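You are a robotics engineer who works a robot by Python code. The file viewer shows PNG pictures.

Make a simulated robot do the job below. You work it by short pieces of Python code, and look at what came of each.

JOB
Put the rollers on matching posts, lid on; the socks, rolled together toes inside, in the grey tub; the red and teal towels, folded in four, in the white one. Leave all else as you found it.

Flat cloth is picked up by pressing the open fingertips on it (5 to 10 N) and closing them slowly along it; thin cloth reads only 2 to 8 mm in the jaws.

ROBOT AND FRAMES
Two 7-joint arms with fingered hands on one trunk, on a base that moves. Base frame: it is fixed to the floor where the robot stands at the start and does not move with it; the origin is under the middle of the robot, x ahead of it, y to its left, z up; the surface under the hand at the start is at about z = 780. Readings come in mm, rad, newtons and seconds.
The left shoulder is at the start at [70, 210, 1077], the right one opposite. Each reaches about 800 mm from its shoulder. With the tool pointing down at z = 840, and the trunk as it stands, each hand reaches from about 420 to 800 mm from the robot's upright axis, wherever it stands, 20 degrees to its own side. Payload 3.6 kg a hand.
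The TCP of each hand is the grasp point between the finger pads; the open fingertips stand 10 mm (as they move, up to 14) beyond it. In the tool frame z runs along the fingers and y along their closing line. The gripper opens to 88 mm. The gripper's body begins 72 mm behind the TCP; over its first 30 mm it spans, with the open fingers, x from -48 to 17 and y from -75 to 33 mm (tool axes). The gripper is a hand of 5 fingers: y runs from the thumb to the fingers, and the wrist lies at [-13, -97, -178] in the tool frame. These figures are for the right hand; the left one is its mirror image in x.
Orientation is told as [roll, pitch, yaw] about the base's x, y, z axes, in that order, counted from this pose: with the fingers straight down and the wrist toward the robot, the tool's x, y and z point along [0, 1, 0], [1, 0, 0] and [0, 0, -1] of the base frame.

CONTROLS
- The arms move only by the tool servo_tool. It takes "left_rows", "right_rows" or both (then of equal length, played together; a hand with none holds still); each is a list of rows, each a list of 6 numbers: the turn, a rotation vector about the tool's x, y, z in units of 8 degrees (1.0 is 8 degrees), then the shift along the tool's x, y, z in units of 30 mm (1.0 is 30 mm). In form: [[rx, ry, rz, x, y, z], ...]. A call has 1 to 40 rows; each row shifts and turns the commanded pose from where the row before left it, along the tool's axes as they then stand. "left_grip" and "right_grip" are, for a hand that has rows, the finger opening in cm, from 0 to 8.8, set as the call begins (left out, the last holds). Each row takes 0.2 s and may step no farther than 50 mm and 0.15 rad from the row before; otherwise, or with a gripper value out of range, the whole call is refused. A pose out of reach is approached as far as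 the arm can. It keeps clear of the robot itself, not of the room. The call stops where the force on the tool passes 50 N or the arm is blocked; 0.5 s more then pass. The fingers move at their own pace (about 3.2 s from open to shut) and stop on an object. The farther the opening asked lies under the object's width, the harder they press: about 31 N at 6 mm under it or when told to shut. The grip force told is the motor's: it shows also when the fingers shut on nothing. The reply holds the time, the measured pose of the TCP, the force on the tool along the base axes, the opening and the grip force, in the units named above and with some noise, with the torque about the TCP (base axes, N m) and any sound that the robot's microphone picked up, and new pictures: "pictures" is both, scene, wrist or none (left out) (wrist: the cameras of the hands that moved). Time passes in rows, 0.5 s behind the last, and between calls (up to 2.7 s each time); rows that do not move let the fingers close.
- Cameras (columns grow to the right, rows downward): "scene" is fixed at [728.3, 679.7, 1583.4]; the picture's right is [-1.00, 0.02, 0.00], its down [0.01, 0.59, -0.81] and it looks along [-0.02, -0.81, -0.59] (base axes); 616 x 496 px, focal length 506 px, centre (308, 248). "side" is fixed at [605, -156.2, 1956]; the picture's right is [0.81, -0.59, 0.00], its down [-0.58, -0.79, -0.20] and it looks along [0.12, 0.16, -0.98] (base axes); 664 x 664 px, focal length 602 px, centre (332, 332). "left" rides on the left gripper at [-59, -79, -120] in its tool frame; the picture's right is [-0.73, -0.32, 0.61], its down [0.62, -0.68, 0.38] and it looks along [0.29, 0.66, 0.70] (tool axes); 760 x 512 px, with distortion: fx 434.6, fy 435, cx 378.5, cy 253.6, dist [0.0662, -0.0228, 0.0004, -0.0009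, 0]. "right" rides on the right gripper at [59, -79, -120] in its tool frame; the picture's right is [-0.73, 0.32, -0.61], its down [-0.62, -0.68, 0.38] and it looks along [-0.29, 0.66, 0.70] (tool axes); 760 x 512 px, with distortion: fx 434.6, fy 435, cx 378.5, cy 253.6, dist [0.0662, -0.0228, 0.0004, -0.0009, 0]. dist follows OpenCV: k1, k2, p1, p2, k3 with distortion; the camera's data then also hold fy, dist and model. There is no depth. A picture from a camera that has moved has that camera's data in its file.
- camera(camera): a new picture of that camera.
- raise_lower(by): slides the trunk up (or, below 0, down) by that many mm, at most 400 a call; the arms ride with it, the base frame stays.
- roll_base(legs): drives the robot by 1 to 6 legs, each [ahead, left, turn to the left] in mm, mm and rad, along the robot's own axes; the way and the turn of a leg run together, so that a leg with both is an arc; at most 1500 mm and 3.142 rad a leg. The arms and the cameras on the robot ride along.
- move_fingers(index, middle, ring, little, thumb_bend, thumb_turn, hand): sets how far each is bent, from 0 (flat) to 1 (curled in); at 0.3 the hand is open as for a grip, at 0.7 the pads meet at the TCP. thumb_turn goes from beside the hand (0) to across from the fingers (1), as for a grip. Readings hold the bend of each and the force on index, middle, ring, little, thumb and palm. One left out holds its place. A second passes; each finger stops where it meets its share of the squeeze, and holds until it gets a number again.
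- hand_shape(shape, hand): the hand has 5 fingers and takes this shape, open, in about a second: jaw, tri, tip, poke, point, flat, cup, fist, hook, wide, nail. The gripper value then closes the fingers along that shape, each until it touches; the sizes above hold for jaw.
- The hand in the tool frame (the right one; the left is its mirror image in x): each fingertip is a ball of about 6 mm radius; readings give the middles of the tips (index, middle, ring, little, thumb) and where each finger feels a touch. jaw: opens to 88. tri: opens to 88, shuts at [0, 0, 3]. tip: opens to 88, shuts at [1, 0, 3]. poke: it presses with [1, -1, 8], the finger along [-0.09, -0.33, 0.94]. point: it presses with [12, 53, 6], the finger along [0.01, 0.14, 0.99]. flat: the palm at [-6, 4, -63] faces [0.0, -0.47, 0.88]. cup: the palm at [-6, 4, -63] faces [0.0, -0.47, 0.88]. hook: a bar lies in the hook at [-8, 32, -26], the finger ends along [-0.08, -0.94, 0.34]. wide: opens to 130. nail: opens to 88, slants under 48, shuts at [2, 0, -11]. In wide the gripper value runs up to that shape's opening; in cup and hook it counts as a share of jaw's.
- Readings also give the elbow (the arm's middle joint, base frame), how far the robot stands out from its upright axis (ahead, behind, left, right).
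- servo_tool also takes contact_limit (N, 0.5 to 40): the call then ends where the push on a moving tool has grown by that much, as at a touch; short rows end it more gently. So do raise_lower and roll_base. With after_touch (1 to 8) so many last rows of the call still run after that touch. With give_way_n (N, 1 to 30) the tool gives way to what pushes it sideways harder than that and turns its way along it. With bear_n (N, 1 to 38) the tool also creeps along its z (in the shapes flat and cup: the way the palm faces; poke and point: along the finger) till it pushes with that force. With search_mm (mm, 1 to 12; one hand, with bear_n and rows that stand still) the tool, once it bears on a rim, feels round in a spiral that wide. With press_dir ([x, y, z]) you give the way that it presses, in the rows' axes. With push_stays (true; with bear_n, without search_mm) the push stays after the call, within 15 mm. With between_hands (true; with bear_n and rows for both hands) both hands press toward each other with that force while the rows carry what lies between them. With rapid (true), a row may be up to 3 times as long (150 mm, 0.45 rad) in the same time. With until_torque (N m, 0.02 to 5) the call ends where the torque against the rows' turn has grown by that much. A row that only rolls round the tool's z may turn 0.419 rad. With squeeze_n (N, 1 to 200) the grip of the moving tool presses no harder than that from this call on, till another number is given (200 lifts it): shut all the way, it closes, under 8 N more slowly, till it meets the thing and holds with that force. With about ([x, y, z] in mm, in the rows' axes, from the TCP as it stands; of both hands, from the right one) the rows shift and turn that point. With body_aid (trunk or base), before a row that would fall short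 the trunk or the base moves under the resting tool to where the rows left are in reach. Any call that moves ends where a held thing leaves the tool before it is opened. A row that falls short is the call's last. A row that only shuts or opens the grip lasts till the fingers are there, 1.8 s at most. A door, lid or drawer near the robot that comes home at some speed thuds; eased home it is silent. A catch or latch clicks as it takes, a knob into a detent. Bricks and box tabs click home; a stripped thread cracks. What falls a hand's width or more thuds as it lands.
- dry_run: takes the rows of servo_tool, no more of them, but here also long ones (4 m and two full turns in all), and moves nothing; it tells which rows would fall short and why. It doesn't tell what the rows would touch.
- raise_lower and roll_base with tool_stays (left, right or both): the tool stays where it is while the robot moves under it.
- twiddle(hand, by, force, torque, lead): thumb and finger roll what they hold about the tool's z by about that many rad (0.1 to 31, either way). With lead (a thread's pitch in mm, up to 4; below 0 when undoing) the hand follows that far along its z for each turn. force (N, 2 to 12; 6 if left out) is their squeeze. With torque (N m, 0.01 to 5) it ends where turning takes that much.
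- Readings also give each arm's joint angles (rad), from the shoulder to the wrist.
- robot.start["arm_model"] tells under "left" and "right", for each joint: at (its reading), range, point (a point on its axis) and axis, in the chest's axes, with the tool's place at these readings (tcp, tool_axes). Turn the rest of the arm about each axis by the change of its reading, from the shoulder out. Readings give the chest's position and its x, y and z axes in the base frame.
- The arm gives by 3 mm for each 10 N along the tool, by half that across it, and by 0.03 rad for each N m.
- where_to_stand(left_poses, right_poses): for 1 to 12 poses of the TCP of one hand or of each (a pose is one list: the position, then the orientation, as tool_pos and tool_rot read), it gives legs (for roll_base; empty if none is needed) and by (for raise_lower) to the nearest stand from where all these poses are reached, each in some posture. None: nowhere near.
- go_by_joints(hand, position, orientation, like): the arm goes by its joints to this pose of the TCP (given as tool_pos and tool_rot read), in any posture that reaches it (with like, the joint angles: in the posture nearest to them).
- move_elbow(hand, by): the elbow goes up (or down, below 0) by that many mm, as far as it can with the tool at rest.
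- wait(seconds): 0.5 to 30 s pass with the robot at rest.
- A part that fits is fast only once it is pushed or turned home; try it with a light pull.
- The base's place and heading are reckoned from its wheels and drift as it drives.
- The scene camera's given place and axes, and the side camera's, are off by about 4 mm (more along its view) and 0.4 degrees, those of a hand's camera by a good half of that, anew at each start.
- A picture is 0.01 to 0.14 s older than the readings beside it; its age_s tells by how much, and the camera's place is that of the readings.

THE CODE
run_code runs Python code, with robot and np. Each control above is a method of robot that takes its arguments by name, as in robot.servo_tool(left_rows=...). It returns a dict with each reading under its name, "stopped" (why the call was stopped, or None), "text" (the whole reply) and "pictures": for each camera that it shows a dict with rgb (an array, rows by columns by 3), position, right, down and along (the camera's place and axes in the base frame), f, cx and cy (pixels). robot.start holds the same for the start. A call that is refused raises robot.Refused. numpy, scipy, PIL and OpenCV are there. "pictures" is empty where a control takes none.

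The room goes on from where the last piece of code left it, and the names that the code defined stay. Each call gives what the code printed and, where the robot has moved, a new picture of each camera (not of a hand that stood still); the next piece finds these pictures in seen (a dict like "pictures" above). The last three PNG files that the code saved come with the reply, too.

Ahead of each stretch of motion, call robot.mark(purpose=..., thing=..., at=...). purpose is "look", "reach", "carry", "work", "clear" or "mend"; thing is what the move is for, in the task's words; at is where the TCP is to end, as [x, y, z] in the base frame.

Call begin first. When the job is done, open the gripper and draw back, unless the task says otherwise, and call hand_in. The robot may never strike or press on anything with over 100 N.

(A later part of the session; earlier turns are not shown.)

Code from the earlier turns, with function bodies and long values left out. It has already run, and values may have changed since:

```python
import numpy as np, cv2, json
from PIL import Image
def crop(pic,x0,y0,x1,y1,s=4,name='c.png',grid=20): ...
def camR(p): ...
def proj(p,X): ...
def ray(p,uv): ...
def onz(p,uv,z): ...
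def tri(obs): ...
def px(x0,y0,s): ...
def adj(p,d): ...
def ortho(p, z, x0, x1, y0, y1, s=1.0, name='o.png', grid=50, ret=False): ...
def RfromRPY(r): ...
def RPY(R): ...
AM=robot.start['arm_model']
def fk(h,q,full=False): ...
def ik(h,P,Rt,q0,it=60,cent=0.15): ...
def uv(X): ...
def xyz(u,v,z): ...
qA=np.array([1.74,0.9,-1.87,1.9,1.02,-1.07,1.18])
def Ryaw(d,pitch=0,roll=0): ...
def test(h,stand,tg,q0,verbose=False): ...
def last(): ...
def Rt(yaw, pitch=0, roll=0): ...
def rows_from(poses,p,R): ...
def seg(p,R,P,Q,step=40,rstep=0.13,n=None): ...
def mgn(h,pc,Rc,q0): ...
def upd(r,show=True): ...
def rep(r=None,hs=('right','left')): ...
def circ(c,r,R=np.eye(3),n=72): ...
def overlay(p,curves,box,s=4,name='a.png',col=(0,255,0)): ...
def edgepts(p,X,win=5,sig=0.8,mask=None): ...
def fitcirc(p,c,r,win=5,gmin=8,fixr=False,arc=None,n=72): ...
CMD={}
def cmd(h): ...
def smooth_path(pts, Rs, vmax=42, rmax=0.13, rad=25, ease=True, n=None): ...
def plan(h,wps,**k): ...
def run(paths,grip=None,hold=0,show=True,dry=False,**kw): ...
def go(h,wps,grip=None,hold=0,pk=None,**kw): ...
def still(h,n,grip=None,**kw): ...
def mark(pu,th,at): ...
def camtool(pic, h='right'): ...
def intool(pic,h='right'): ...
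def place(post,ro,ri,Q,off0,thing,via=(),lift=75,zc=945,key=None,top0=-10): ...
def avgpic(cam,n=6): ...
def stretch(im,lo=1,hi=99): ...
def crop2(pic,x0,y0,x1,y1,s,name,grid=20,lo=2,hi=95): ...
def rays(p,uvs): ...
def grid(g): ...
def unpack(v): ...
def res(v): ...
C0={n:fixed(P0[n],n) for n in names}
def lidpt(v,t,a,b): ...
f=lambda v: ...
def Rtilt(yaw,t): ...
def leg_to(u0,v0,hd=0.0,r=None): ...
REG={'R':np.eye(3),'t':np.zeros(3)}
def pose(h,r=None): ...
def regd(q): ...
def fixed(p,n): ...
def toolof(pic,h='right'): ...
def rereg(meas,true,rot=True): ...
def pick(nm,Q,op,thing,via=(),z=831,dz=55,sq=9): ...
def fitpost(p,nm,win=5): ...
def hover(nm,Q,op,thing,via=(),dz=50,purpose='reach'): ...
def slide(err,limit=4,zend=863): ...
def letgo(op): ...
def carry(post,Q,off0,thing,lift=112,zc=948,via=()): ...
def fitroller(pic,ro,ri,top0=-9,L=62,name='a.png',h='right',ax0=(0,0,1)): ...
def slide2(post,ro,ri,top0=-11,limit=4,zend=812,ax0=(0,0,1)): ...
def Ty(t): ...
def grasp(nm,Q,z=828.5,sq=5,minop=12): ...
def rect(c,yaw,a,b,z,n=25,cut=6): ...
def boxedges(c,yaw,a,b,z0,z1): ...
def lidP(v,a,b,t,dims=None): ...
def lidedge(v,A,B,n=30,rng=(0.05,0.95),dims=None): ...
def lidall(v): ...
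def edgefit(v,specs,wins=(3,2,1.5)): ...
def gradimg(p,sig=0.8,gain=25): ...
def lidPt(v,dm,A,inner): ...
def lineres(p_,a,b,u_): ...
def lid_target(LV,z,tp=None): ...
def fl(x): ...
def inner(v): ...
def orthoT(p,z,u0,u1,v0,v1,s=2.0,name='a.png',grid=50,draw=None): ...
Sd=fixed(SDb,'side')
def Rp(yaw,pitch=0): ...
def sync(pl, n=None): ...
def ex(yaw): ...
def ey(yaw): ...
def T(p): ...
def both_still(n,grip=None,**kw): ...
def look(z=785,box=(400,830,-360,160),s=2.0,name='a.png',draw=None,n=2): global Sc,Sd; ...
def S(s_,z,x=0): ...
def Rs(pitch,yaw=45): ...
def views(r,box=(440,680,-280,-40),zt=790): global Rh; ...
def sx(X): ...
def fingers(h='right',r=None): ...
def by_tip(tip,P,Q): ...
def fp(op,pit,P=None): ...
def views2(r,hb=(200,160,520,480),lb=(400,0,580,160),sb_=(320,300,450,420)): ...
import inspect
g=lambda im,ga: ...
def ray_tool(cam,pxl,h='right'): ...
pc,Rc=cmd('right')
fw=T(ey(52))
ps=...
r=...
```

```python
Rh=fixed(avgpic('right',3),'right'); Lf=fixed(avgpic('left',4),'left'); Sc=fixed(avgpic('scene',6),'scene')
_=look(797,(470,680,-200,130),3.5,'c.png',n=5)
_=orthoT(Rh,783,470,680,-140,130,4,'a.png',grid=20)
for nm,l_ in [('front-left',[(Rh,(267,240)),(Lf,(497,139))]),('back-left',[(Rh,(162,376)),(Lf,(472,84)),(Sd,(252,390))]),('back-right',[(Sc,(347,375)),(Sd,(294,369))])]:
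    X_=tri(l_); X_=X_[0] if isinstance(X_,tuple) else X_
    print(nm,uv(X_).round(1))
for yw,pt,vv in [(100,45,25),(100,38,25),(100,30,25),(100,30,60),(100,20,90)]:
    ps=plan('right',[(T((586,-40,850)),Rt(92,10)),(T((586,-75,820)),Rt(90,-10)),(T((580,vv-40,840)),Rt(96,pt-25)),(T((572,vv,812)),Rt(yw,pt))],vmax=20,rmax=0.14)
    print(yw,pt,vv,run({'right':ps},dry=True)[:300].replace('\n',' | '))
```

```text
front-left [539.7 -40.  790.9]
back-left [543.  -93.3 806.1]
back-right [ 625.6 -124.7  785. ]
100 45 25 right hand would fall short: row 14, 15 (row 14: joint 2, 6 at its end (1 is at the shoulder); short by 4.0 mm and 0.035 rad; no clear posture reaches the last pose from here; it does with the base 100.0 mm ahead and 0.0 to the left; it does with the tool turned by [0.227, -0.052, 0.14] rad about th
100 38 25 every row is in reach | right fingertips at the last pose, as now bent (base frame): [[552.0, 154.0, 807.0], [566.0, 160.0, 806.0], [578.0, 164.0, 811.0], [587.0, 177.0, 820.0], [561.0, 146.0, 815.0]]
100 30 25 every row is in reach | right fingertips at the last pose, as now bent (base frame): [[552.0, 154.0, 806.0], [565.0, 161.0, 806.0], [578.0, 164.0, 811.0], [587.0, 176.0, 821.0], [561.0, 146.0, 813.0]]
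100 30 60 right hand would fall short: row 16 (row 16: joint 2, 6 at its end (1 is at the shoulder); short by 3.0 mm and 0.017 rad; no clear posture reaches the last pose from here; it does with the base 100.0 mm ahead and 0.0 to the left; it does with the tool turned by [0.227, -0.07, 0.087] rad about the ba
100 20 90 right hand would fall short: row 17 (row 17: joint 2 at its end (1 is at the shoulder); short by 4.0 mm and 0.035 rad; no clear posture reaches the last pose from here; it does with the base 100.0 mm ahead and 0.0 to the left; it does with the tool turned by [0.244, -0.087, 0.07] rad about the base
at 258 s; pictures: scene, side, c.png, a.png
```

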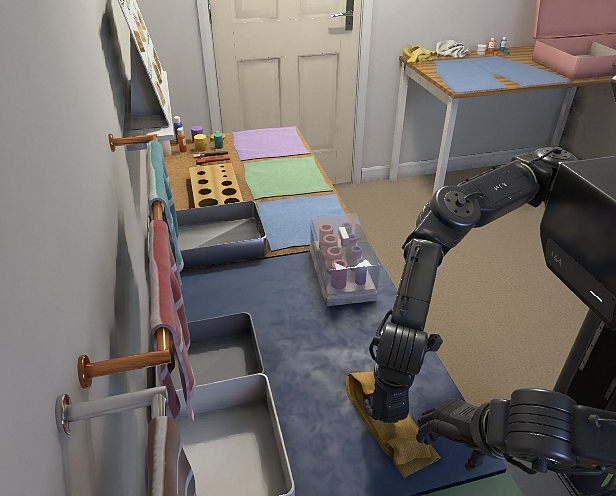

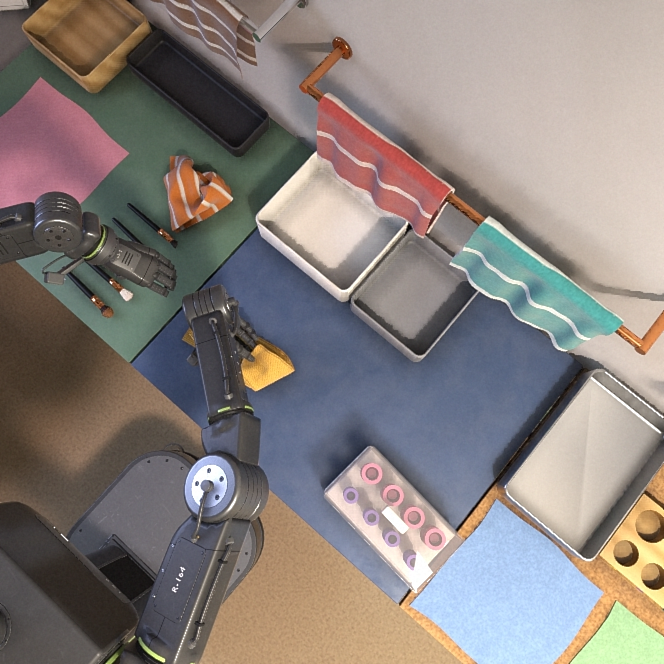

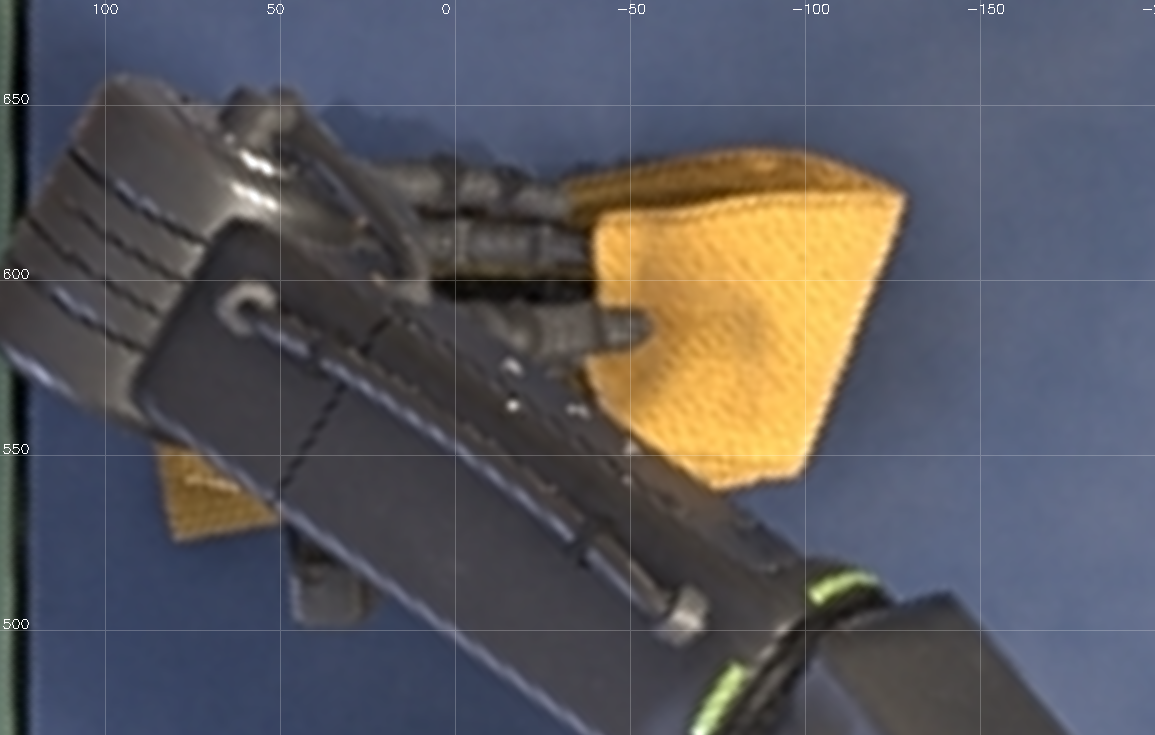

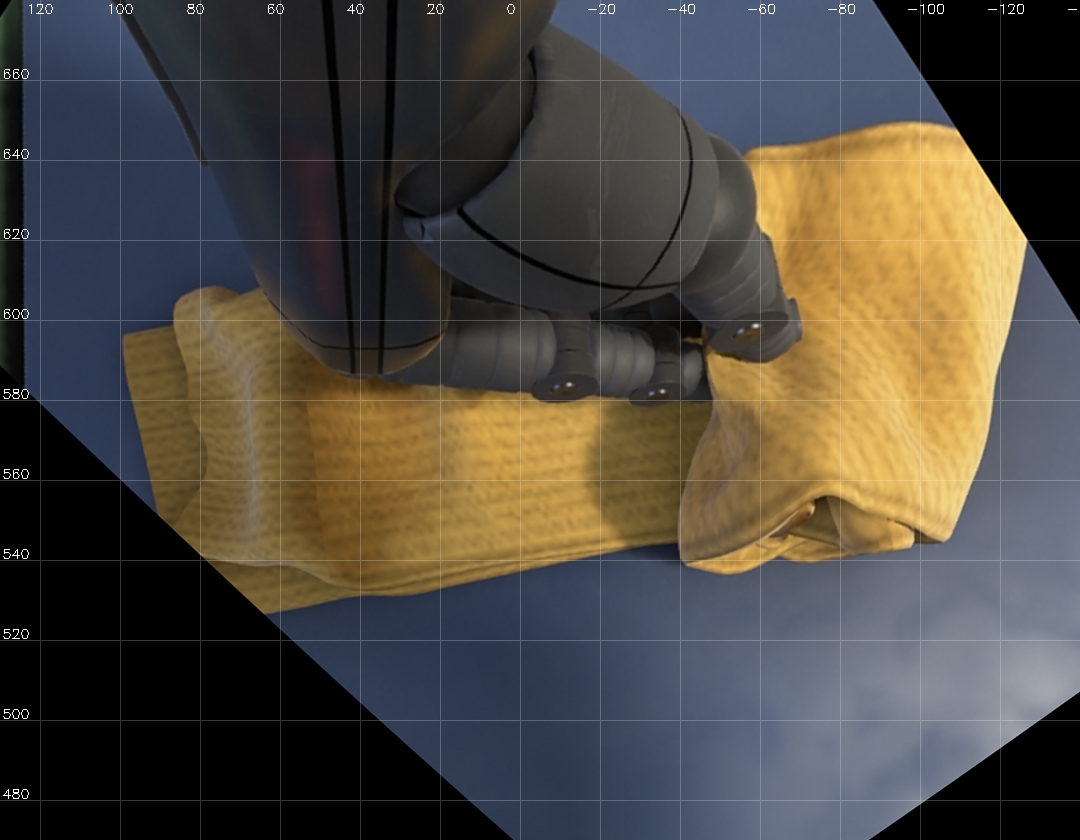

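```python
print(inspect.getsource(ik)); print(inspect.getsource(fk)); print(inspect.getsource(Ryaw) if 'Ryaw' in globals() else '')
print(np.array(AM['right']['range']).round(2).tolist())
qr=np.array(last()['right_joint angles']); ql=np.array(last()['left_joint angles']); print(qr,ql,qA)
tg=[('p4',(587,-85,802),Rp(80,-14)),('e4',(574,25,812),Rp(102,42)),('p5',(578,-20,802),Rp(100,-14)),('e5',(560,92,812),Rp(100,42)),('pick',(567,55,790),Rp(100,0)),('tub',(880,-212,795),Rp(60,0)),('tub90',(880,-212,795),Rp(90,0)),('tub0',(880,-212,795),Rp(10,0))]
for st in [(50,-93,0,1075),(150,-60,0,1075),(190,-60,0,1075),(190,-20,0,1075),(190,-60,0,1150),(150,0,0,1075)]:
    print(st,test('right',st,tg,qA))
tgl=[('p4',(587,-85,802),Rp(-100,14)),('e4',(574,25,812),Rp(-78,-42)),('p5',(578,-20,802),Rp(-80,14)),('e5',(560,92,812),Rp(-80,-42)),('pick',(567,55,790),Rp(-80,0)),('tub',(880,-212,795),Rp(-45,0))]
for st in [(50,-93,0,1075),(190,-60,0,1075),(190,-150,0,1075)]:
    print(st,test('left',st,tgl,ql))
```

```text
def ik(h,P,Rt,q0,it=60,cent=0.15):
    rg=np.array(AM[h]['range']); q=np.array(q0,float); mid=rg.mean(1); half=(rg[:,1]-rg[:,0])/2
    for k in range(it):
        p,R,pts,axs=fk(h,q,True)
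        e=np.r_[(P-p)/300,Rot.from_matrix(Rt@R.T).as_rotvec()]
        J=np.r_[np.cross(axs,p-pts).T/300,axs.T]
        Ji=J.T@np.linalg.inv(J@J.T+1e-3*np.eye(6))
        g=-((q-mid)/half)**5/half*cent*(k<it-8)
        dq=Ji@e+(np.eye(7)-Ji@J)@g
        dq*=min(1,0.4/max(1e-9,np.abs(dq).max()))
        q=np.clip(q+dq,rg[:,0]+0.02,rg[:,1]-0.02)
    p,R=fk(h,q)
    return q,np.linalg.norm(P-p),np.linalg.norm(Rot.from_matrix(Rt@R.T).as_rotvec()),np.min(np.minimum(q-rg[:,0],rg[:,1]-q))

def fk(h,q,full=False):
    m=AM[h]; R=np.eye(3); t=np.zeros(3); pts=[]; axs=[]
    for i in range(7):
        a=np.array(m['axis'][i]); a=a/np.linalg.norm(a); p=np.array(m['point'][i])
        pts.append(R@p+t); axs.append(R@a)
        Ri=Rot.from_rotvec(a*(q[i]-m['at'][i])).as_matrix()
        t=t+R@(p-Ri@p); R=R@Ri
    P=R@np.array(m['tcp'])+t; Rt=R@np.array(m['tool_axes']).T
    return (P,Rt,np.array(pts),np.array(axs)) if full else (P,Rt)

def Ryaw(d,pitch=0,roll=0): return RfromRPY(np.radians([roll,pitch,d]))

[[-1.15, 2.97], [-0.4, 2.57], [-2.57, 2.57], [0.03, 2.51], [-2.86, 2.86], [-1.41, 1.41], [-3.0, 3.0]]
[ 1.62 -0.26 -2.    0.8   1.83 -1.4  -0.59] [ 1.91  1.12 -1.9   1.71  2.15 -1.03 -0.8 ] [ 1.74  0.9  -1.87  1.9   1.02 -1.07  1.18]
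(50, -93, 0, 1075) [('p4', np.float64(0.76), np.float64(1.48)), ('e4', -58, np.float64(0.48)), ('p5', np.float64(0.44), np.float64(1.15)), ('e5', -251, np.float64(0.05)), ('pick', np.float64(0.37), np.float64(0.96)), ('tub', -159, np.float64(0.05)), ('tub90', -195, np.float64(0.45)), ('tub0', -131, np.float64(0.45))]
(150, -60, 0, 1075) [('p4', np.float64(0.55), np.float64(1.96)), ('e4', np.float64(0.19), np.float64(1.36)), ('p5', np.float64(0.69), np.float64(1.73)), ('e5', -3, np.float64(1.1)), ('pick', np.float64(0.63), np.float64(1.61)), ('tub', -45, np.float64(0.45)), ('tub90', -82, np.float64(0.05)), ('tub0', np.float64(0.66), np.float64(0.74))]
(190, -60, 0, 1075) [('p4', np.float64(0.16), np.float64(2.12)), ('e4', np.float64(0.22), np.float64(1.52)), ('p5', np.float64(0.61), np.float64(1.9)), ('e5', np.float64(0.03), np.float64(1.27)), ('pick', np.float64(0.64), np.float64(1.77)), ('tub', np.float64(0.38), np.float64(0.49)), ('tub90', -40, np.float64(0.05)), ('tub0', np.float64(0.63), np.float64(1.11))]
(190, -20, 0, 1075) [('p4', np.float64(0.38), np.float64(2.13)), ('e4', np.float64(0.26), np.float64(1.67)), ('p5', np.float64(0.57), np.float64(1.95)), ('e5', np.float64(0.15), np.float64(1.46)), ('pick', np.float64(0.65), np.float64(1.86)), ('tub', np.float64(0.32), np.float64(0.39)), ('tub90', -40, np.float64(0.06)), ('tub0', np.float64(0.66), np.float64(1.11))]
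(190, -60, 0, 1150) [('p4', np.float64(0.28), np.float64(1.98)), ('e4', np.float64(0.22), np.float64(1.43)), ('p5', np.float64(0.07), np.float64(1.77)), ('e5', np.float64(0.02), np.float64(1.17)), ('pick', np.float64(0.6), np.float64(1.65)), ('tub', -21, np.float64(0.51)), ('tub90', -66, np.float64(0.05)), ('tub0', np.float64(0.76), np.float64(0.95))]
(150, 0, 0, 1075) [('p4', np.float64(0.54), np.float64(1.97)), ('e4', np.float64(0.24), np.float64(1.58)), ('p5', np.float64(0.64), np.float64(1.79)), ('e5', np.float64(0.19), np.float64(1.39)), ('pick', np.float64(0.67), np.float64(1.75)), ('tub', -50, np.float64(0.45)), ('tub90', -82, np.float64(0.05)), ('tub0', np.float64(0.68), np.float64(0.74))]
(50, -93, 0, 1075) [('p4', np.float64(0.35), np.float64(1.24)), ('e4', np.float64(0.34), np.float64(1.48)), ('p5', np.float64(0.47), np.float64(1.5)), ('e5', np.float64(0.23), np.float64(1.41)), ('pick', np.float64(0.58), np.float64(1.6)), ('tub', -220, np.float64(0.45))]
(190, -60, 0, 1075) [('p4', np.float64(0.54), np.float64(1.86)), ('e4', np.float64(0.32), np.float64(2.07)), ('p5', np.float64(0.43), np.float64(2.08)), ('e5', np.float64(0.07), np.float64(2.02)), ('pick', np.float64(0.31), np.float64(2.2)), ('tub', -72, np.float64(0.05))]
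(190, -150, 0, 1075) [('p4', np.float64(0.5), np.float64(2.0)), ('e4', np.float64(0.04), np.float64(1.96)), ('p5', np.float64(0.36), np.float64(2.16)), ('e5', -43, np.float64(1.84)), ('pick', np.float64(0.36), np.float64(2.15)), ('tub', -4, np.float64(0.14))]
at 258 s; pictures: none, as the robot has not moved
```

```python
print(C0.keys())
for k_,n_ in (('left','a.png'),('right','b.png')):
    print(k_,uv(np.array(C0[k_]['position'])).round(), np.round(C0[k_]['along'],2))
    Image.fromarray(np.clip(255*(np.clip(C0[k_]['rgb'],0,255)/255)**0.7,0,255).astype(np.uint8)).save(n_)
print([l for l in last()['text'].split('\n') if 'stands out' in l or 'robot x' in l or 'chest' in l or 'trunk' in l])
_=orthoT(Sd,250,-250,700,-500,400,1.0,'c.png')
```

```text
dict_keys(['side', 'scene', 'right', 'left'])
left [ 458.    8. 1396.] [ 0.65  0.29 -0.7 ]
right [ 323. -342. 1428.] [ 0.66 -0.29 -0.7 ]
['trunk travel left (down, up): [-611.0, 329.0]', 'robot x, y, heading: [73.5, -79.4, 0.234]', 'stands out: [590.0, 270.0, 550.0, 270.0]', 'chest position: [79.9, -81.2, 1074.2]', 'chest axes: [[0.9739, 0.2271, -0.0032], [-0.2272, 0.9739, -0.0018], [0.0027, 0.0024, 1.0]]']
at 258 s; pictures: a.png, b.png, c.png
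```

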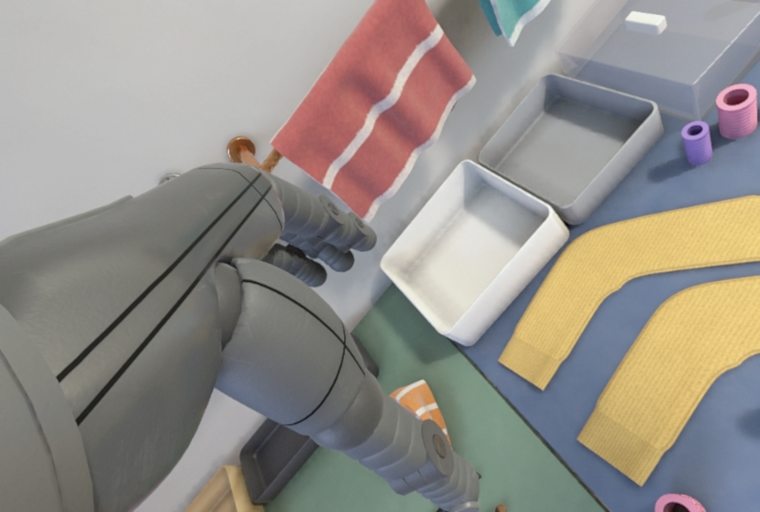

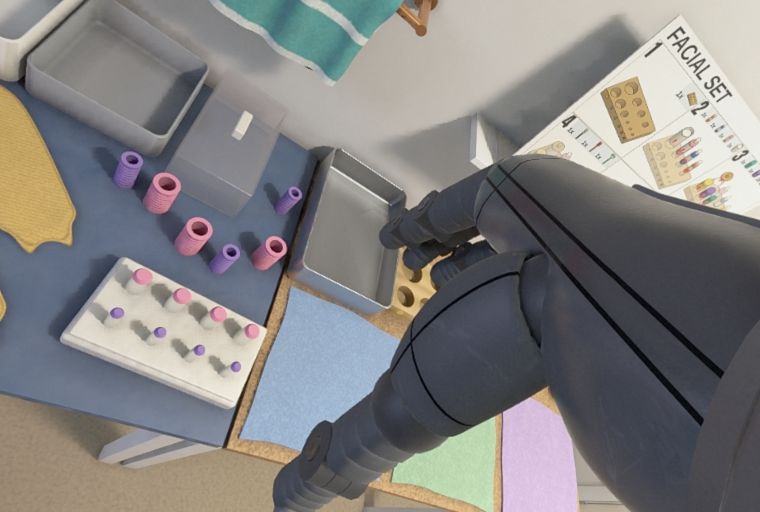

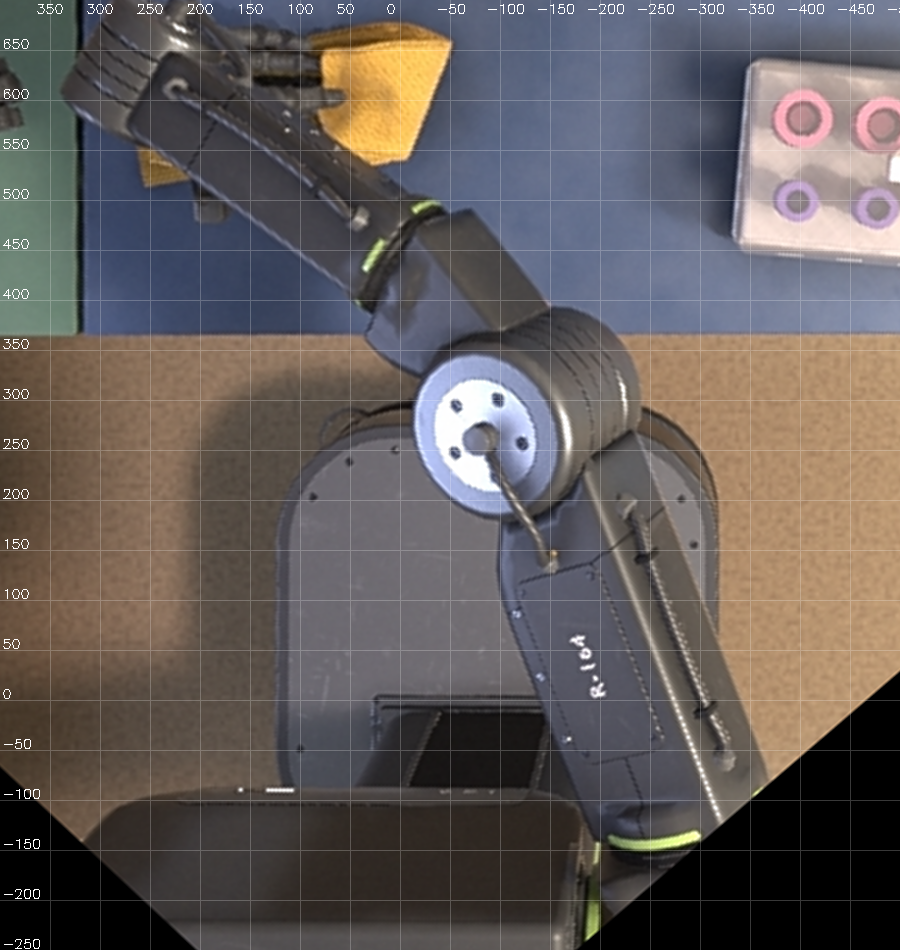

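```python
crop2(C0['right'],70,400,270,500,6,'a.png',10,1,99)
for p_ in [(99,459),(104,447),(110,463),(121,462),(128,468)]: print(p_,uv(onz(C0['right'],p_,0)).round())
print(uv(onz(C0['right'],(224,446),779)).round())
```

```text
(99, 459) [ 451. -512.    0.]
(104, 447) [ 478. -510.    0.]
(110, 463) [ 447. -540.    0.]
(121, 462) [ 454. -563.    0.]
(128, 468) [ 444. -585.    0.]
[ 425. -554.  779.]
at 258 s; pictures: a.png
```

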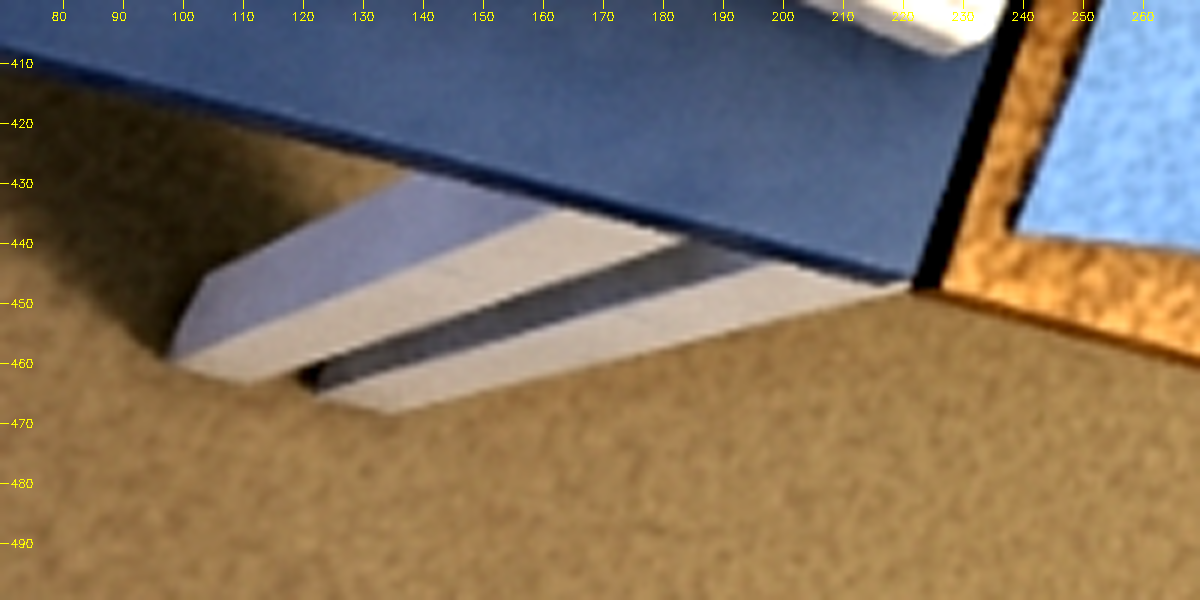

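```python
def tst(h,st,tg,q0=None):
    q0=qA if q0 is None else q0
    return ' '.join('%s:%s'%(n_,m_) for n_,m_,e_ in test(h,st,tg,q0))
tg=[('p4',(587,-85,802),Rp(80,-14)),('e4',(574,25,812),Rp(102,42)),('p5',(578,-20,802),Rp(100,-14)),('e5',(560,92,812),Rp(100,40)),('pick',(567,55,790),Rp(100,0)),('tub30',(880,-212,795),Rp(30,0)),('tub0',(880,-212,795),Rp(10,0))]
for st in [(165,-55,0,1075),(165,-30,0,1075),(165,-10,0,1075)]: print(st,tst('right',st,tg))
for cz in (1075,1150,1200,1250,1300,1380):
    st=(165,-30,0,cz)
    print(cz,'R',tst('right',st,[('rail%d'%pt,(924,-145,1165),Rp(0,pt)) for pt in (-15,-30,-45)]+[('up',(880,-145,1260),Rp(0,-30)),('hang',(560,-145,970),Rp(0,0)),('hang2',(560,-145,970),Rp(25,-20)),('lay',(700,-145,795),Rp(0,20)),('tub',(900,0,800),Rp(0,-10))]))
    print(cz,'L',tst('left',st,[('rail%d'%pt,(924,35,1165),Rp(0,pt)) for pt in (-15,-30,-45)]+[('up',(880,35,1260),Rp(0,-30)),('hang',(560,35,970),Rp(0,0)),('hang2',(560,35,970),Rp(-25,-20)),('lay',(700,35,795),Rp(0,20)),('tub',(900,0,800),Rp(0,-10))]))
```

```text
(165, -55, 0, 1075) p4:0.49 e4:0.2 p5:0.71 e5:0.07 pick:0.65 tub30:0.66 tub0:0.65
(165, -30, 0, 1075) p4:0.48 e4:0.23 p5:0.68 e5:0.15 pick:0.71 tub30:0.65 tub0:0.67
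(165, -10, 0, 1075) p4:0.48 e4:0.25 p5:0.66 e5:0.21 pick:0.7 tub30:0.64 tub0:0.68
1075 R rail-15:-6 rail-30:0.48 rail-45:0.56 up:0.36 hang:0.05 hang2:-95 lay:0.32 tub:0.2
1075 L rail-15:-22 rail-30:0.46 rail-45:0.51 up:0.34 hang:0.13 hang2:-71 lay:0.31 tub:0.47
1150 R rail-15:0.4 rail-30:0.52 rail-45:0.55 up:0.39 hang:-3 hang2:-94 lay:0.38 tub:-40
1150 L rail-15:0.39 rail-30:0.49 rail-45:0.5 up:0.37 hang:0.09 hang2:-67 lay:0.36 tub:0.3
1200 R rail-15:0.45 rail-30:0.54 rail-45:0.55 up:0.41 hang:0.03 hang2:-58 lay:0.43 tub:-64
1200 L rail-15:0.43 rail-30:0.51 rail-45:0.49 up:0.38 hang:0.11 hang2:-34 lay:0.4 tub:-35
1250 R rail-15:0.5 rail-30:0.57 rail-45:0.56 up:0.42 hang:0.08 hang2:-3 lay:0.5 tub:-80
1250 L rail-15:0.48 rail-30:0.53 rail-45:0.5 up:0.39 hang:0.12 hang2:0.05 lay:0.47 tub:-73
1300 R rail-15:0.56 rail-30:0.6 rail-45:0.58 up:0.44 hang:0.05 hang2:0.14 lay:0.58 tub:-137
1300 L rail-15:0.53 rail-30:0.56 rail-45:0.52 up:0.4 hang:0.06 hang2:0.17 lay:0.55 tub:-106
1380 R rail-15:0.65 rail-30:0.67 rail-45:0.63 up:0.47 hang:0.1 hang2:0.37 lay:0.55 tub:-194
1380 L rail-15:0.56 rail-30:0.62 rail-45:0.57 up:0.42 hang:0.04 hang2:0.4 lay:0.37 tub:-145
at 258 s; pictures: none, as the robot has not moved
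```

```python
before=pose('right'); lg=leg_to(165,-30); print(lg, REG)
mark('work','roll the socks (come nearer for the last turns)',before[0])
r=robot.roll_base(legs=[lg],tool_stays='right'); upd(r); CMD['left']=None; CMD['right']=None
rep(r,['left','right']); print(r['stopped'], r['robot x, y, heading'], r['chest position'], r['right_joint angles'])
Rh2=fixed(avgpic('right',3),'right'); _=orthoT(Rh2,783,470,680,-140,130,4,'a.png',grid=20)
_=look(783,(470,680,-200,130),3.5,'b.png',n=3)
```

```text
[111.89305023325882, 64.24245709764753, -0.0003310727136974778] {'R': array([[ 1., -0.,  0.],
       [ 0.,  1.,  0.],
       [ 0.,  0.,  1.]]), 't': array([-4.06, -1.75,  0.  ])}
t 261.5 stopped None
  right uv [582.5 -40.  811.1] rpyT [-0.6 44.7 91.5] F [-1.1, 0.7, 0.4] open 0.0 gf 7.6 ff [0.0, 0.0, 0.0, 0.0, 0.1, 0.0]
  left uv [671.9 215.3 930.4] rpyT [  0.4   0.  -70.2] F [-0.2, 0.3, -0.3] open 47.2 gf 0.0 ff [0.1, 0.0, 0.0, 0.0, 0.0, 0.0]
t 261.5 stopped None
  left uv [671.9 215.3 930.4] rpyT [  0.4   0.  -70.2] F [-0.2, 0.3, -0.3] open 47.2 gf 0.0 ff [0.1, 0.0, 0.0, 0.0, 0.0, 0.0]
  right uv [582.5 -40.  811.1] rpyT [-0.6 44.7 91.5] F [-1.1, 0.7, 0.4] open 0.0 gf 7.6 ff [0.0, 0.0, 0.0, 0.0, 0.1, 0.0]
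None [173.3, 5.1, 0.232] [174.3, 6.1, 1075.8] [1.777, 0.089, -2.021, 1.663, 1.728, -1.26, -0.106]
at 262 s; pictures: scene, left, side, a.png, b.png
```

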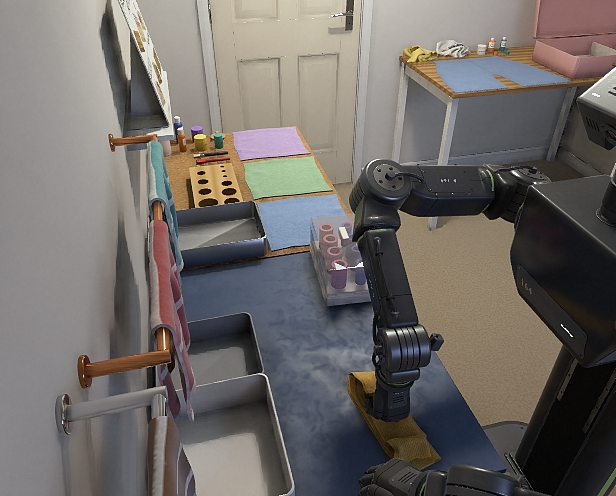

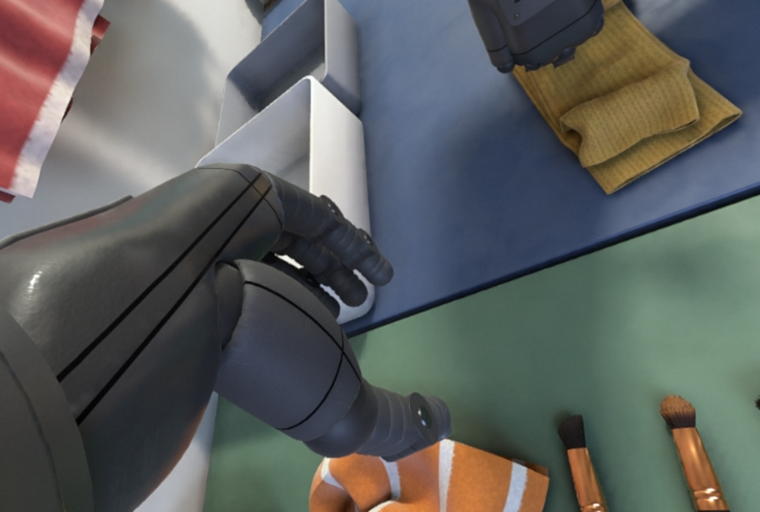

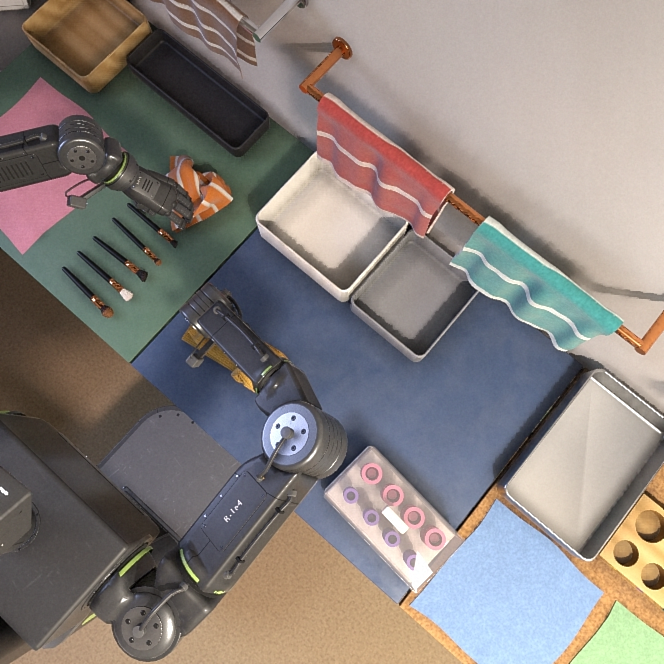

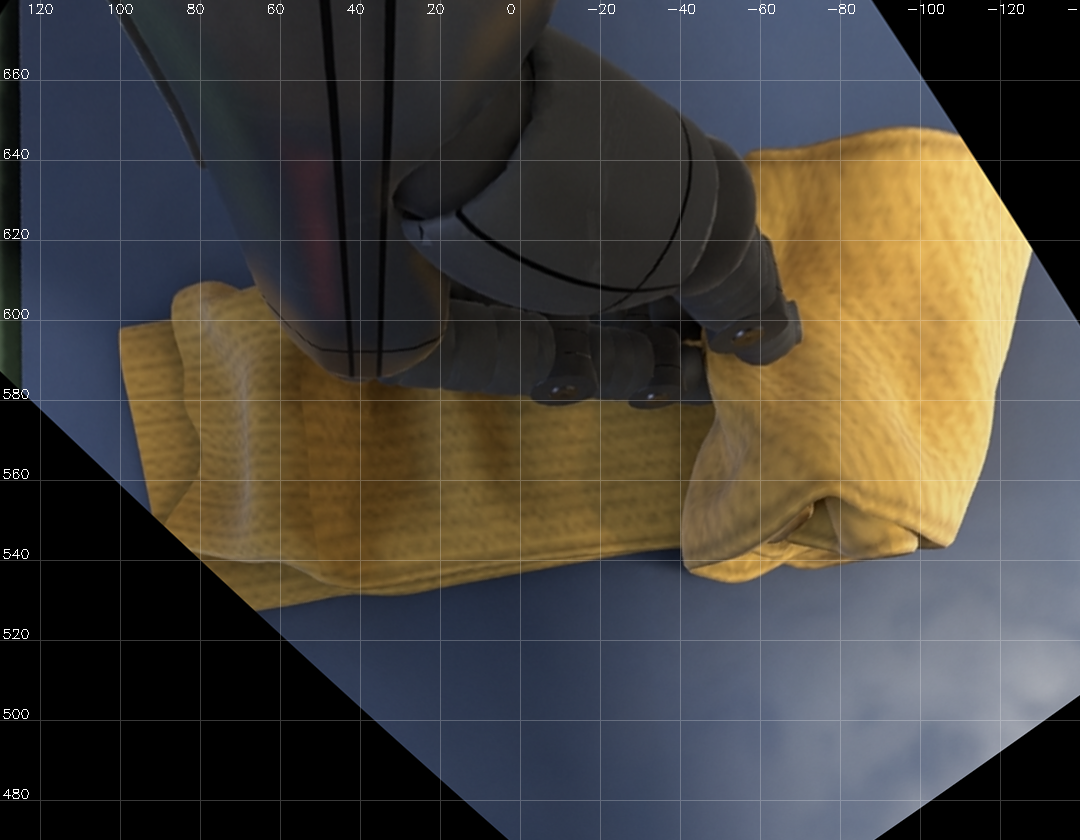

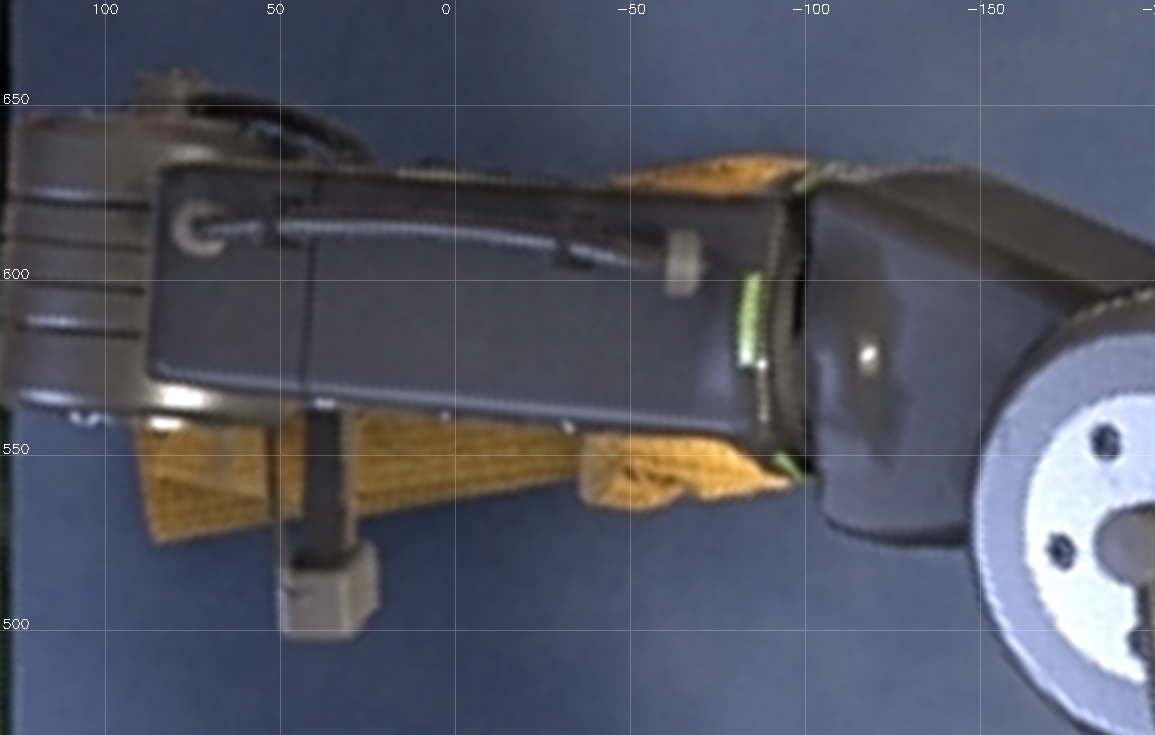

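```python
LT1=fixed(avgpic('left',6),'left')   # also shows the red towel's two hems
def letgo(yw0,yw1,dirn,z1,stroke=14):
    th=uv(fingers()[4]); pt0=44; out=[]
    tab=[(5.4,pt0-7,1,0),(10.8,pt0-15,0.9,0.5),(16,pt0-22,0.65,1),(21.6,pt0-29,0.35,2),(27,8,0.1,3),(30,3,0,3+stroke*0.25),(30,0,0,3+stroke*0.5),(30,-2,0,3+stroke*0.75),(30,-3,0,3+stroke)]
    for i_,(o_,pt,f_,ds) in enumerate(tab):
        P_=np.r_[th[:2]+ds*ey(dirn)[:2],z1+(th[2]+3-z1)*f_]
        out.append(by_tip([1,-max(12,o_/2+6.3),3],T(P_),Rt(yw0+(yw1-yw0)*(i_+1)/len(tab),pt)))
    return out
ps=letgo(91.5,94,96,814)
print([uv(p_[0]).round().tolist() for p_ in ps])
e_=uv(ps[-1][0])
ps+=smooth_path([ps[-1][0],T((e_[0],e_[1]-2,845)),T((587,-76,842)),T((587,-76,816))],[ps[-1][1],Rt(92,-5),Rt(84,-14),Rt(83,-15)],vmax=16,rmax=0.12,rad=12)
mark('reach','the back of the sock roll',T((587,-76,803)))
r=run({'right':ps},grip=30,pictures='both')
print([uv(f).round(1) for f in fingers()])
def views3(r,hb=(100,100,520,512),lb=(470,0,760,200),sb_=(330,335,450,480)):
    crop2(r['pictures']['right'],*hb,2.5,'a.png',20,1,99)
    L_=robot.camera(camera='left')['pictures']['left']; crop2(L_,*lb,4,'b.png',20,1,99)
    crop2(r['pictures']['scene'],*sb_,6,'c.png',20,1,99)
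views3(r)
```

```text
[[584.0, -40.0, 814.0], [583.0, -39.0, 815.0], [583.0, -36.0, 814.0], [583.0, -32.0, 814.0], [583.0, -28.0, 815.0], [582.0, -23.0, 816.0], [582.0, -20.0, 817.0], [581.0, -17.0, 818.0], [581.0, -13.0, 818.0]]
  err right [ 0.1  0.5 -0.5] [ 0.   0.  -0.1] rows 17
t 266.2 stopped None
  right uv [587.2 -75.6 815.5] rpyT [ -0.  -15.   82.9] F [0.0, -0.3, 0.4] open 29.4 gf 0.2 ff [0.0, 0.0, 0.0, 0.0, 0.0, 0.0]
  >> ["right joints allow a turn about the tool's z of: [0.0, -2.793]"]
[array([585.3, -53.5, 817.2]), array([600.1, -55.7, 818.1]), array([612.3, -58. , 821.3]), array([624.2, -60.6, 831.5]), array([584.8, -96.1, 806.8])]
at 266 s; pictures: scene, right, side, a.png, b.png, c.png
```

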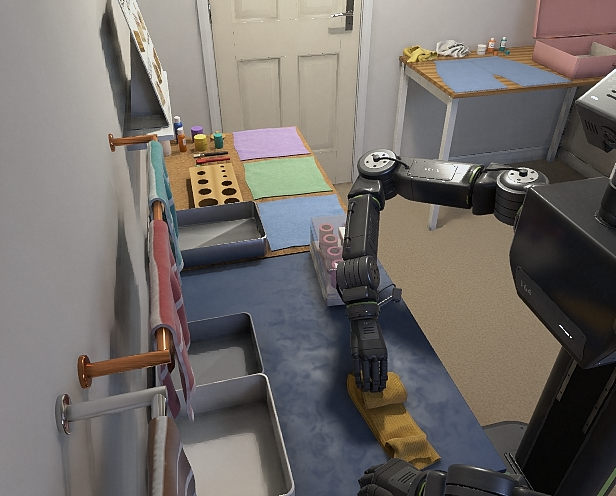

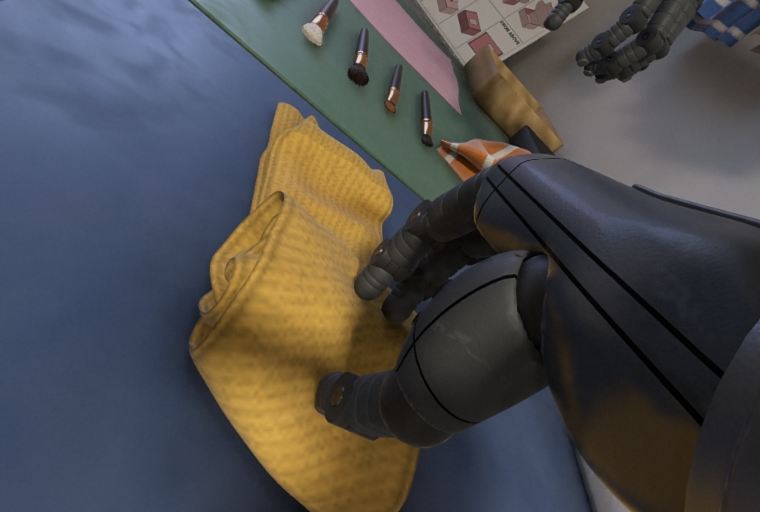

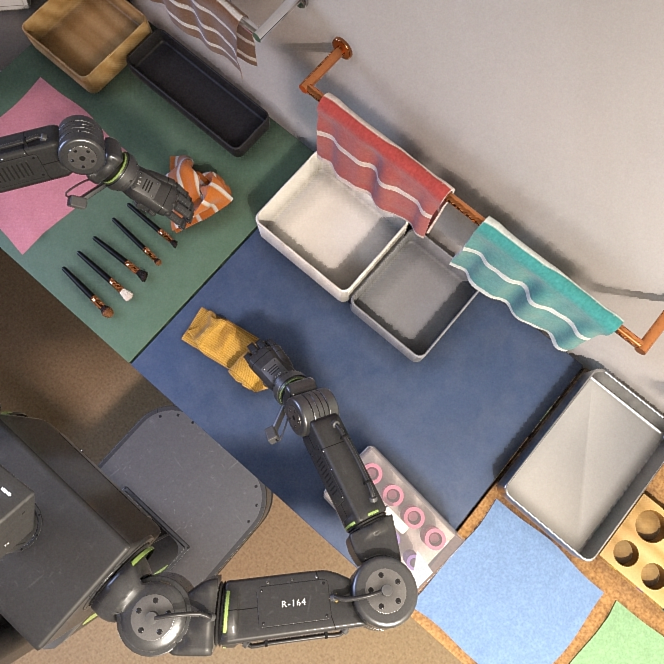

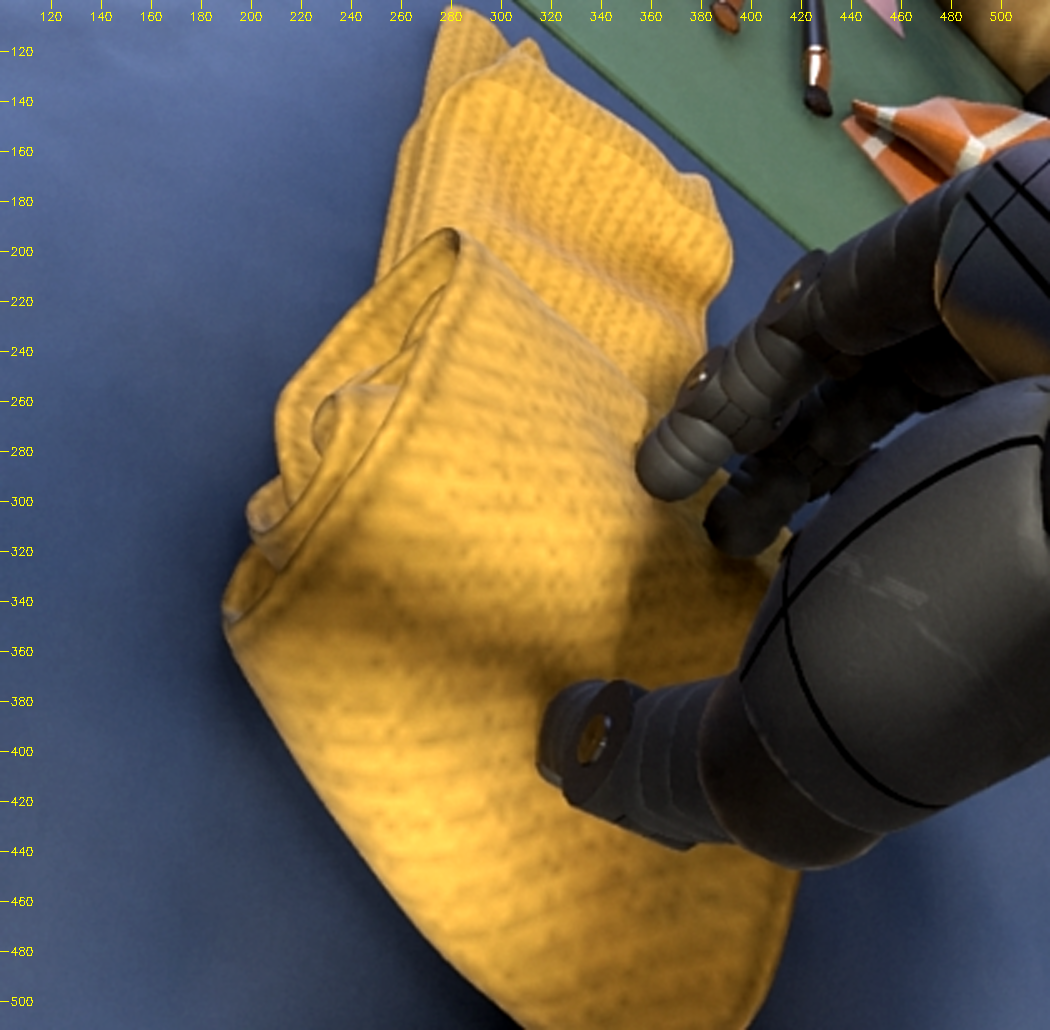

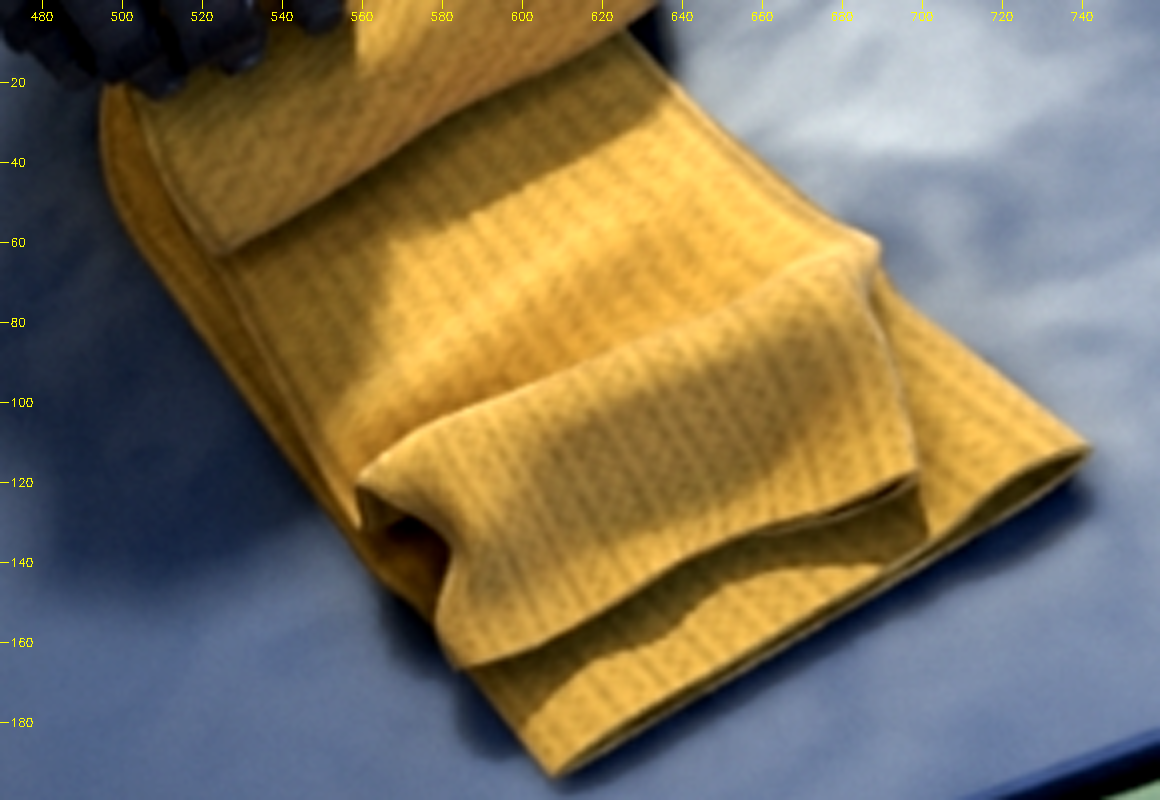

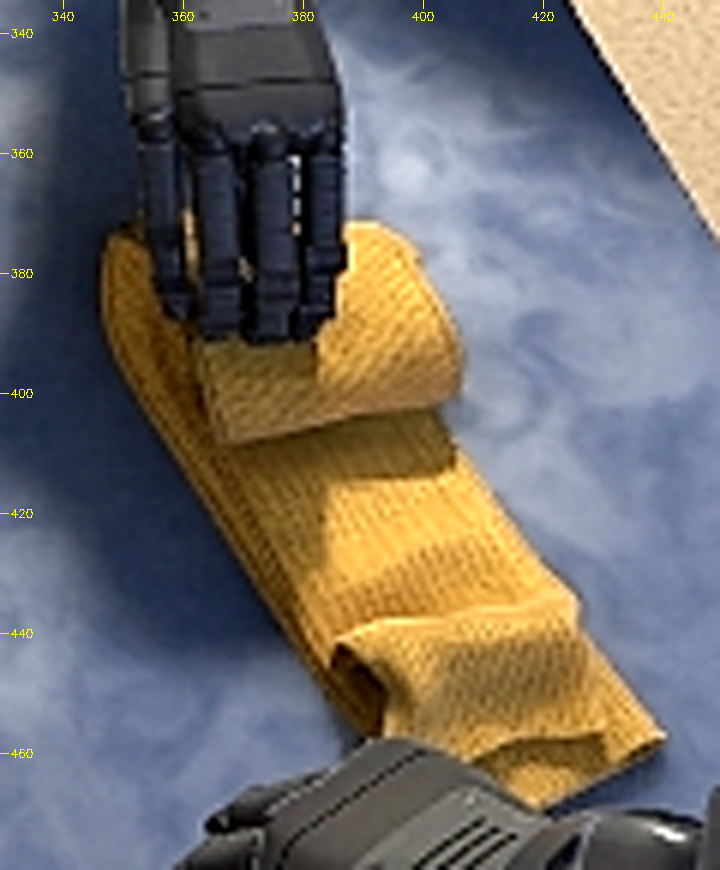

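```python
r=go('right',[(T((586,-81,806)),Rt(83,-15))],pk=dict(vmax=6))
r=still('right',7,bear_n=4.5)
print([uv(f).round(1) for f in fingers()])
pc,Rc=cmd('right'); fw=T(ey(84))
ps=[(pc+fw*min(14,2.0*(i_+1)),Rc) for i_ in range(10)]
r=run({'right':ps},grip=0,bear_n=4.5,squeeze_n=7.5,pictures='both')
print([uv(f).round(1) for f in fingers()])
views3(r)
```

```text
err right [ 0.5  0.8 -0. ] [ 0.   0.  -0.1] rows 4
t 267.4 stopped None
  right uv [586.6 -80.3 806. ] rpyT [ -0.  -15.   82.9] F [0.0, 0.1, 1.1] open 29.4 gf 0.1 ff [0.0, 0.0, 0.1, 0.1, 0.0, 0.1]
  >> ["right joints allow a turn about the tool's z of: [0.0, -2.793]"]
  err right [ 0.4  1.4 -3.4] [ 0.   0.  -0.1] rows 7
t 269.7 stopped None
  right uv [586.7 -79.7 802.6] rpyT [ -0.  -15.   82.9] F [0.7, -0.7, 1.8] open 31.4 gf 0.0 ff [0.1, 0.1, 0.0, 0.0, 0.0, 0.0]
  >> ["right joints allow a turn about the tool's z of: [0.0, -2.793]"]
[array([584.8, -57.7, 804.3]), array([598.4, -60.2, 804.6]), array([611.7, -62.2, 808.4]), array([623.6, -64.8, 818.6]), array([584.9, -99.8, 795.2])]
  err right [ 0.5 -0.5  0.4] [-0.1 -0.  -0. ] rows 10
t 271.9 stopped None
  right uv [588.5 -66.4 803. ] rpyT [  0.  -14.9  82.9] F [0.2, -1.6, 2.8] open 0.0 gf 7.4 ff [0.1, 0.1, 0.1, 0.0, 0.0, 0.0]
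  >> ["right joints allow a turn about the tool's z of: [0.0, -2.793]"]
[array([584.4, -63.8, 800.1]), array([598.3, -64.2, 800.6]), array([612.2, -69.6, 801.8]), array([624.1, -72.9, 812.9]), array([588.4, -78.8, 796.2])]
at 272 s; pictures: scene, right, side, a.png, b.png, c.png
```

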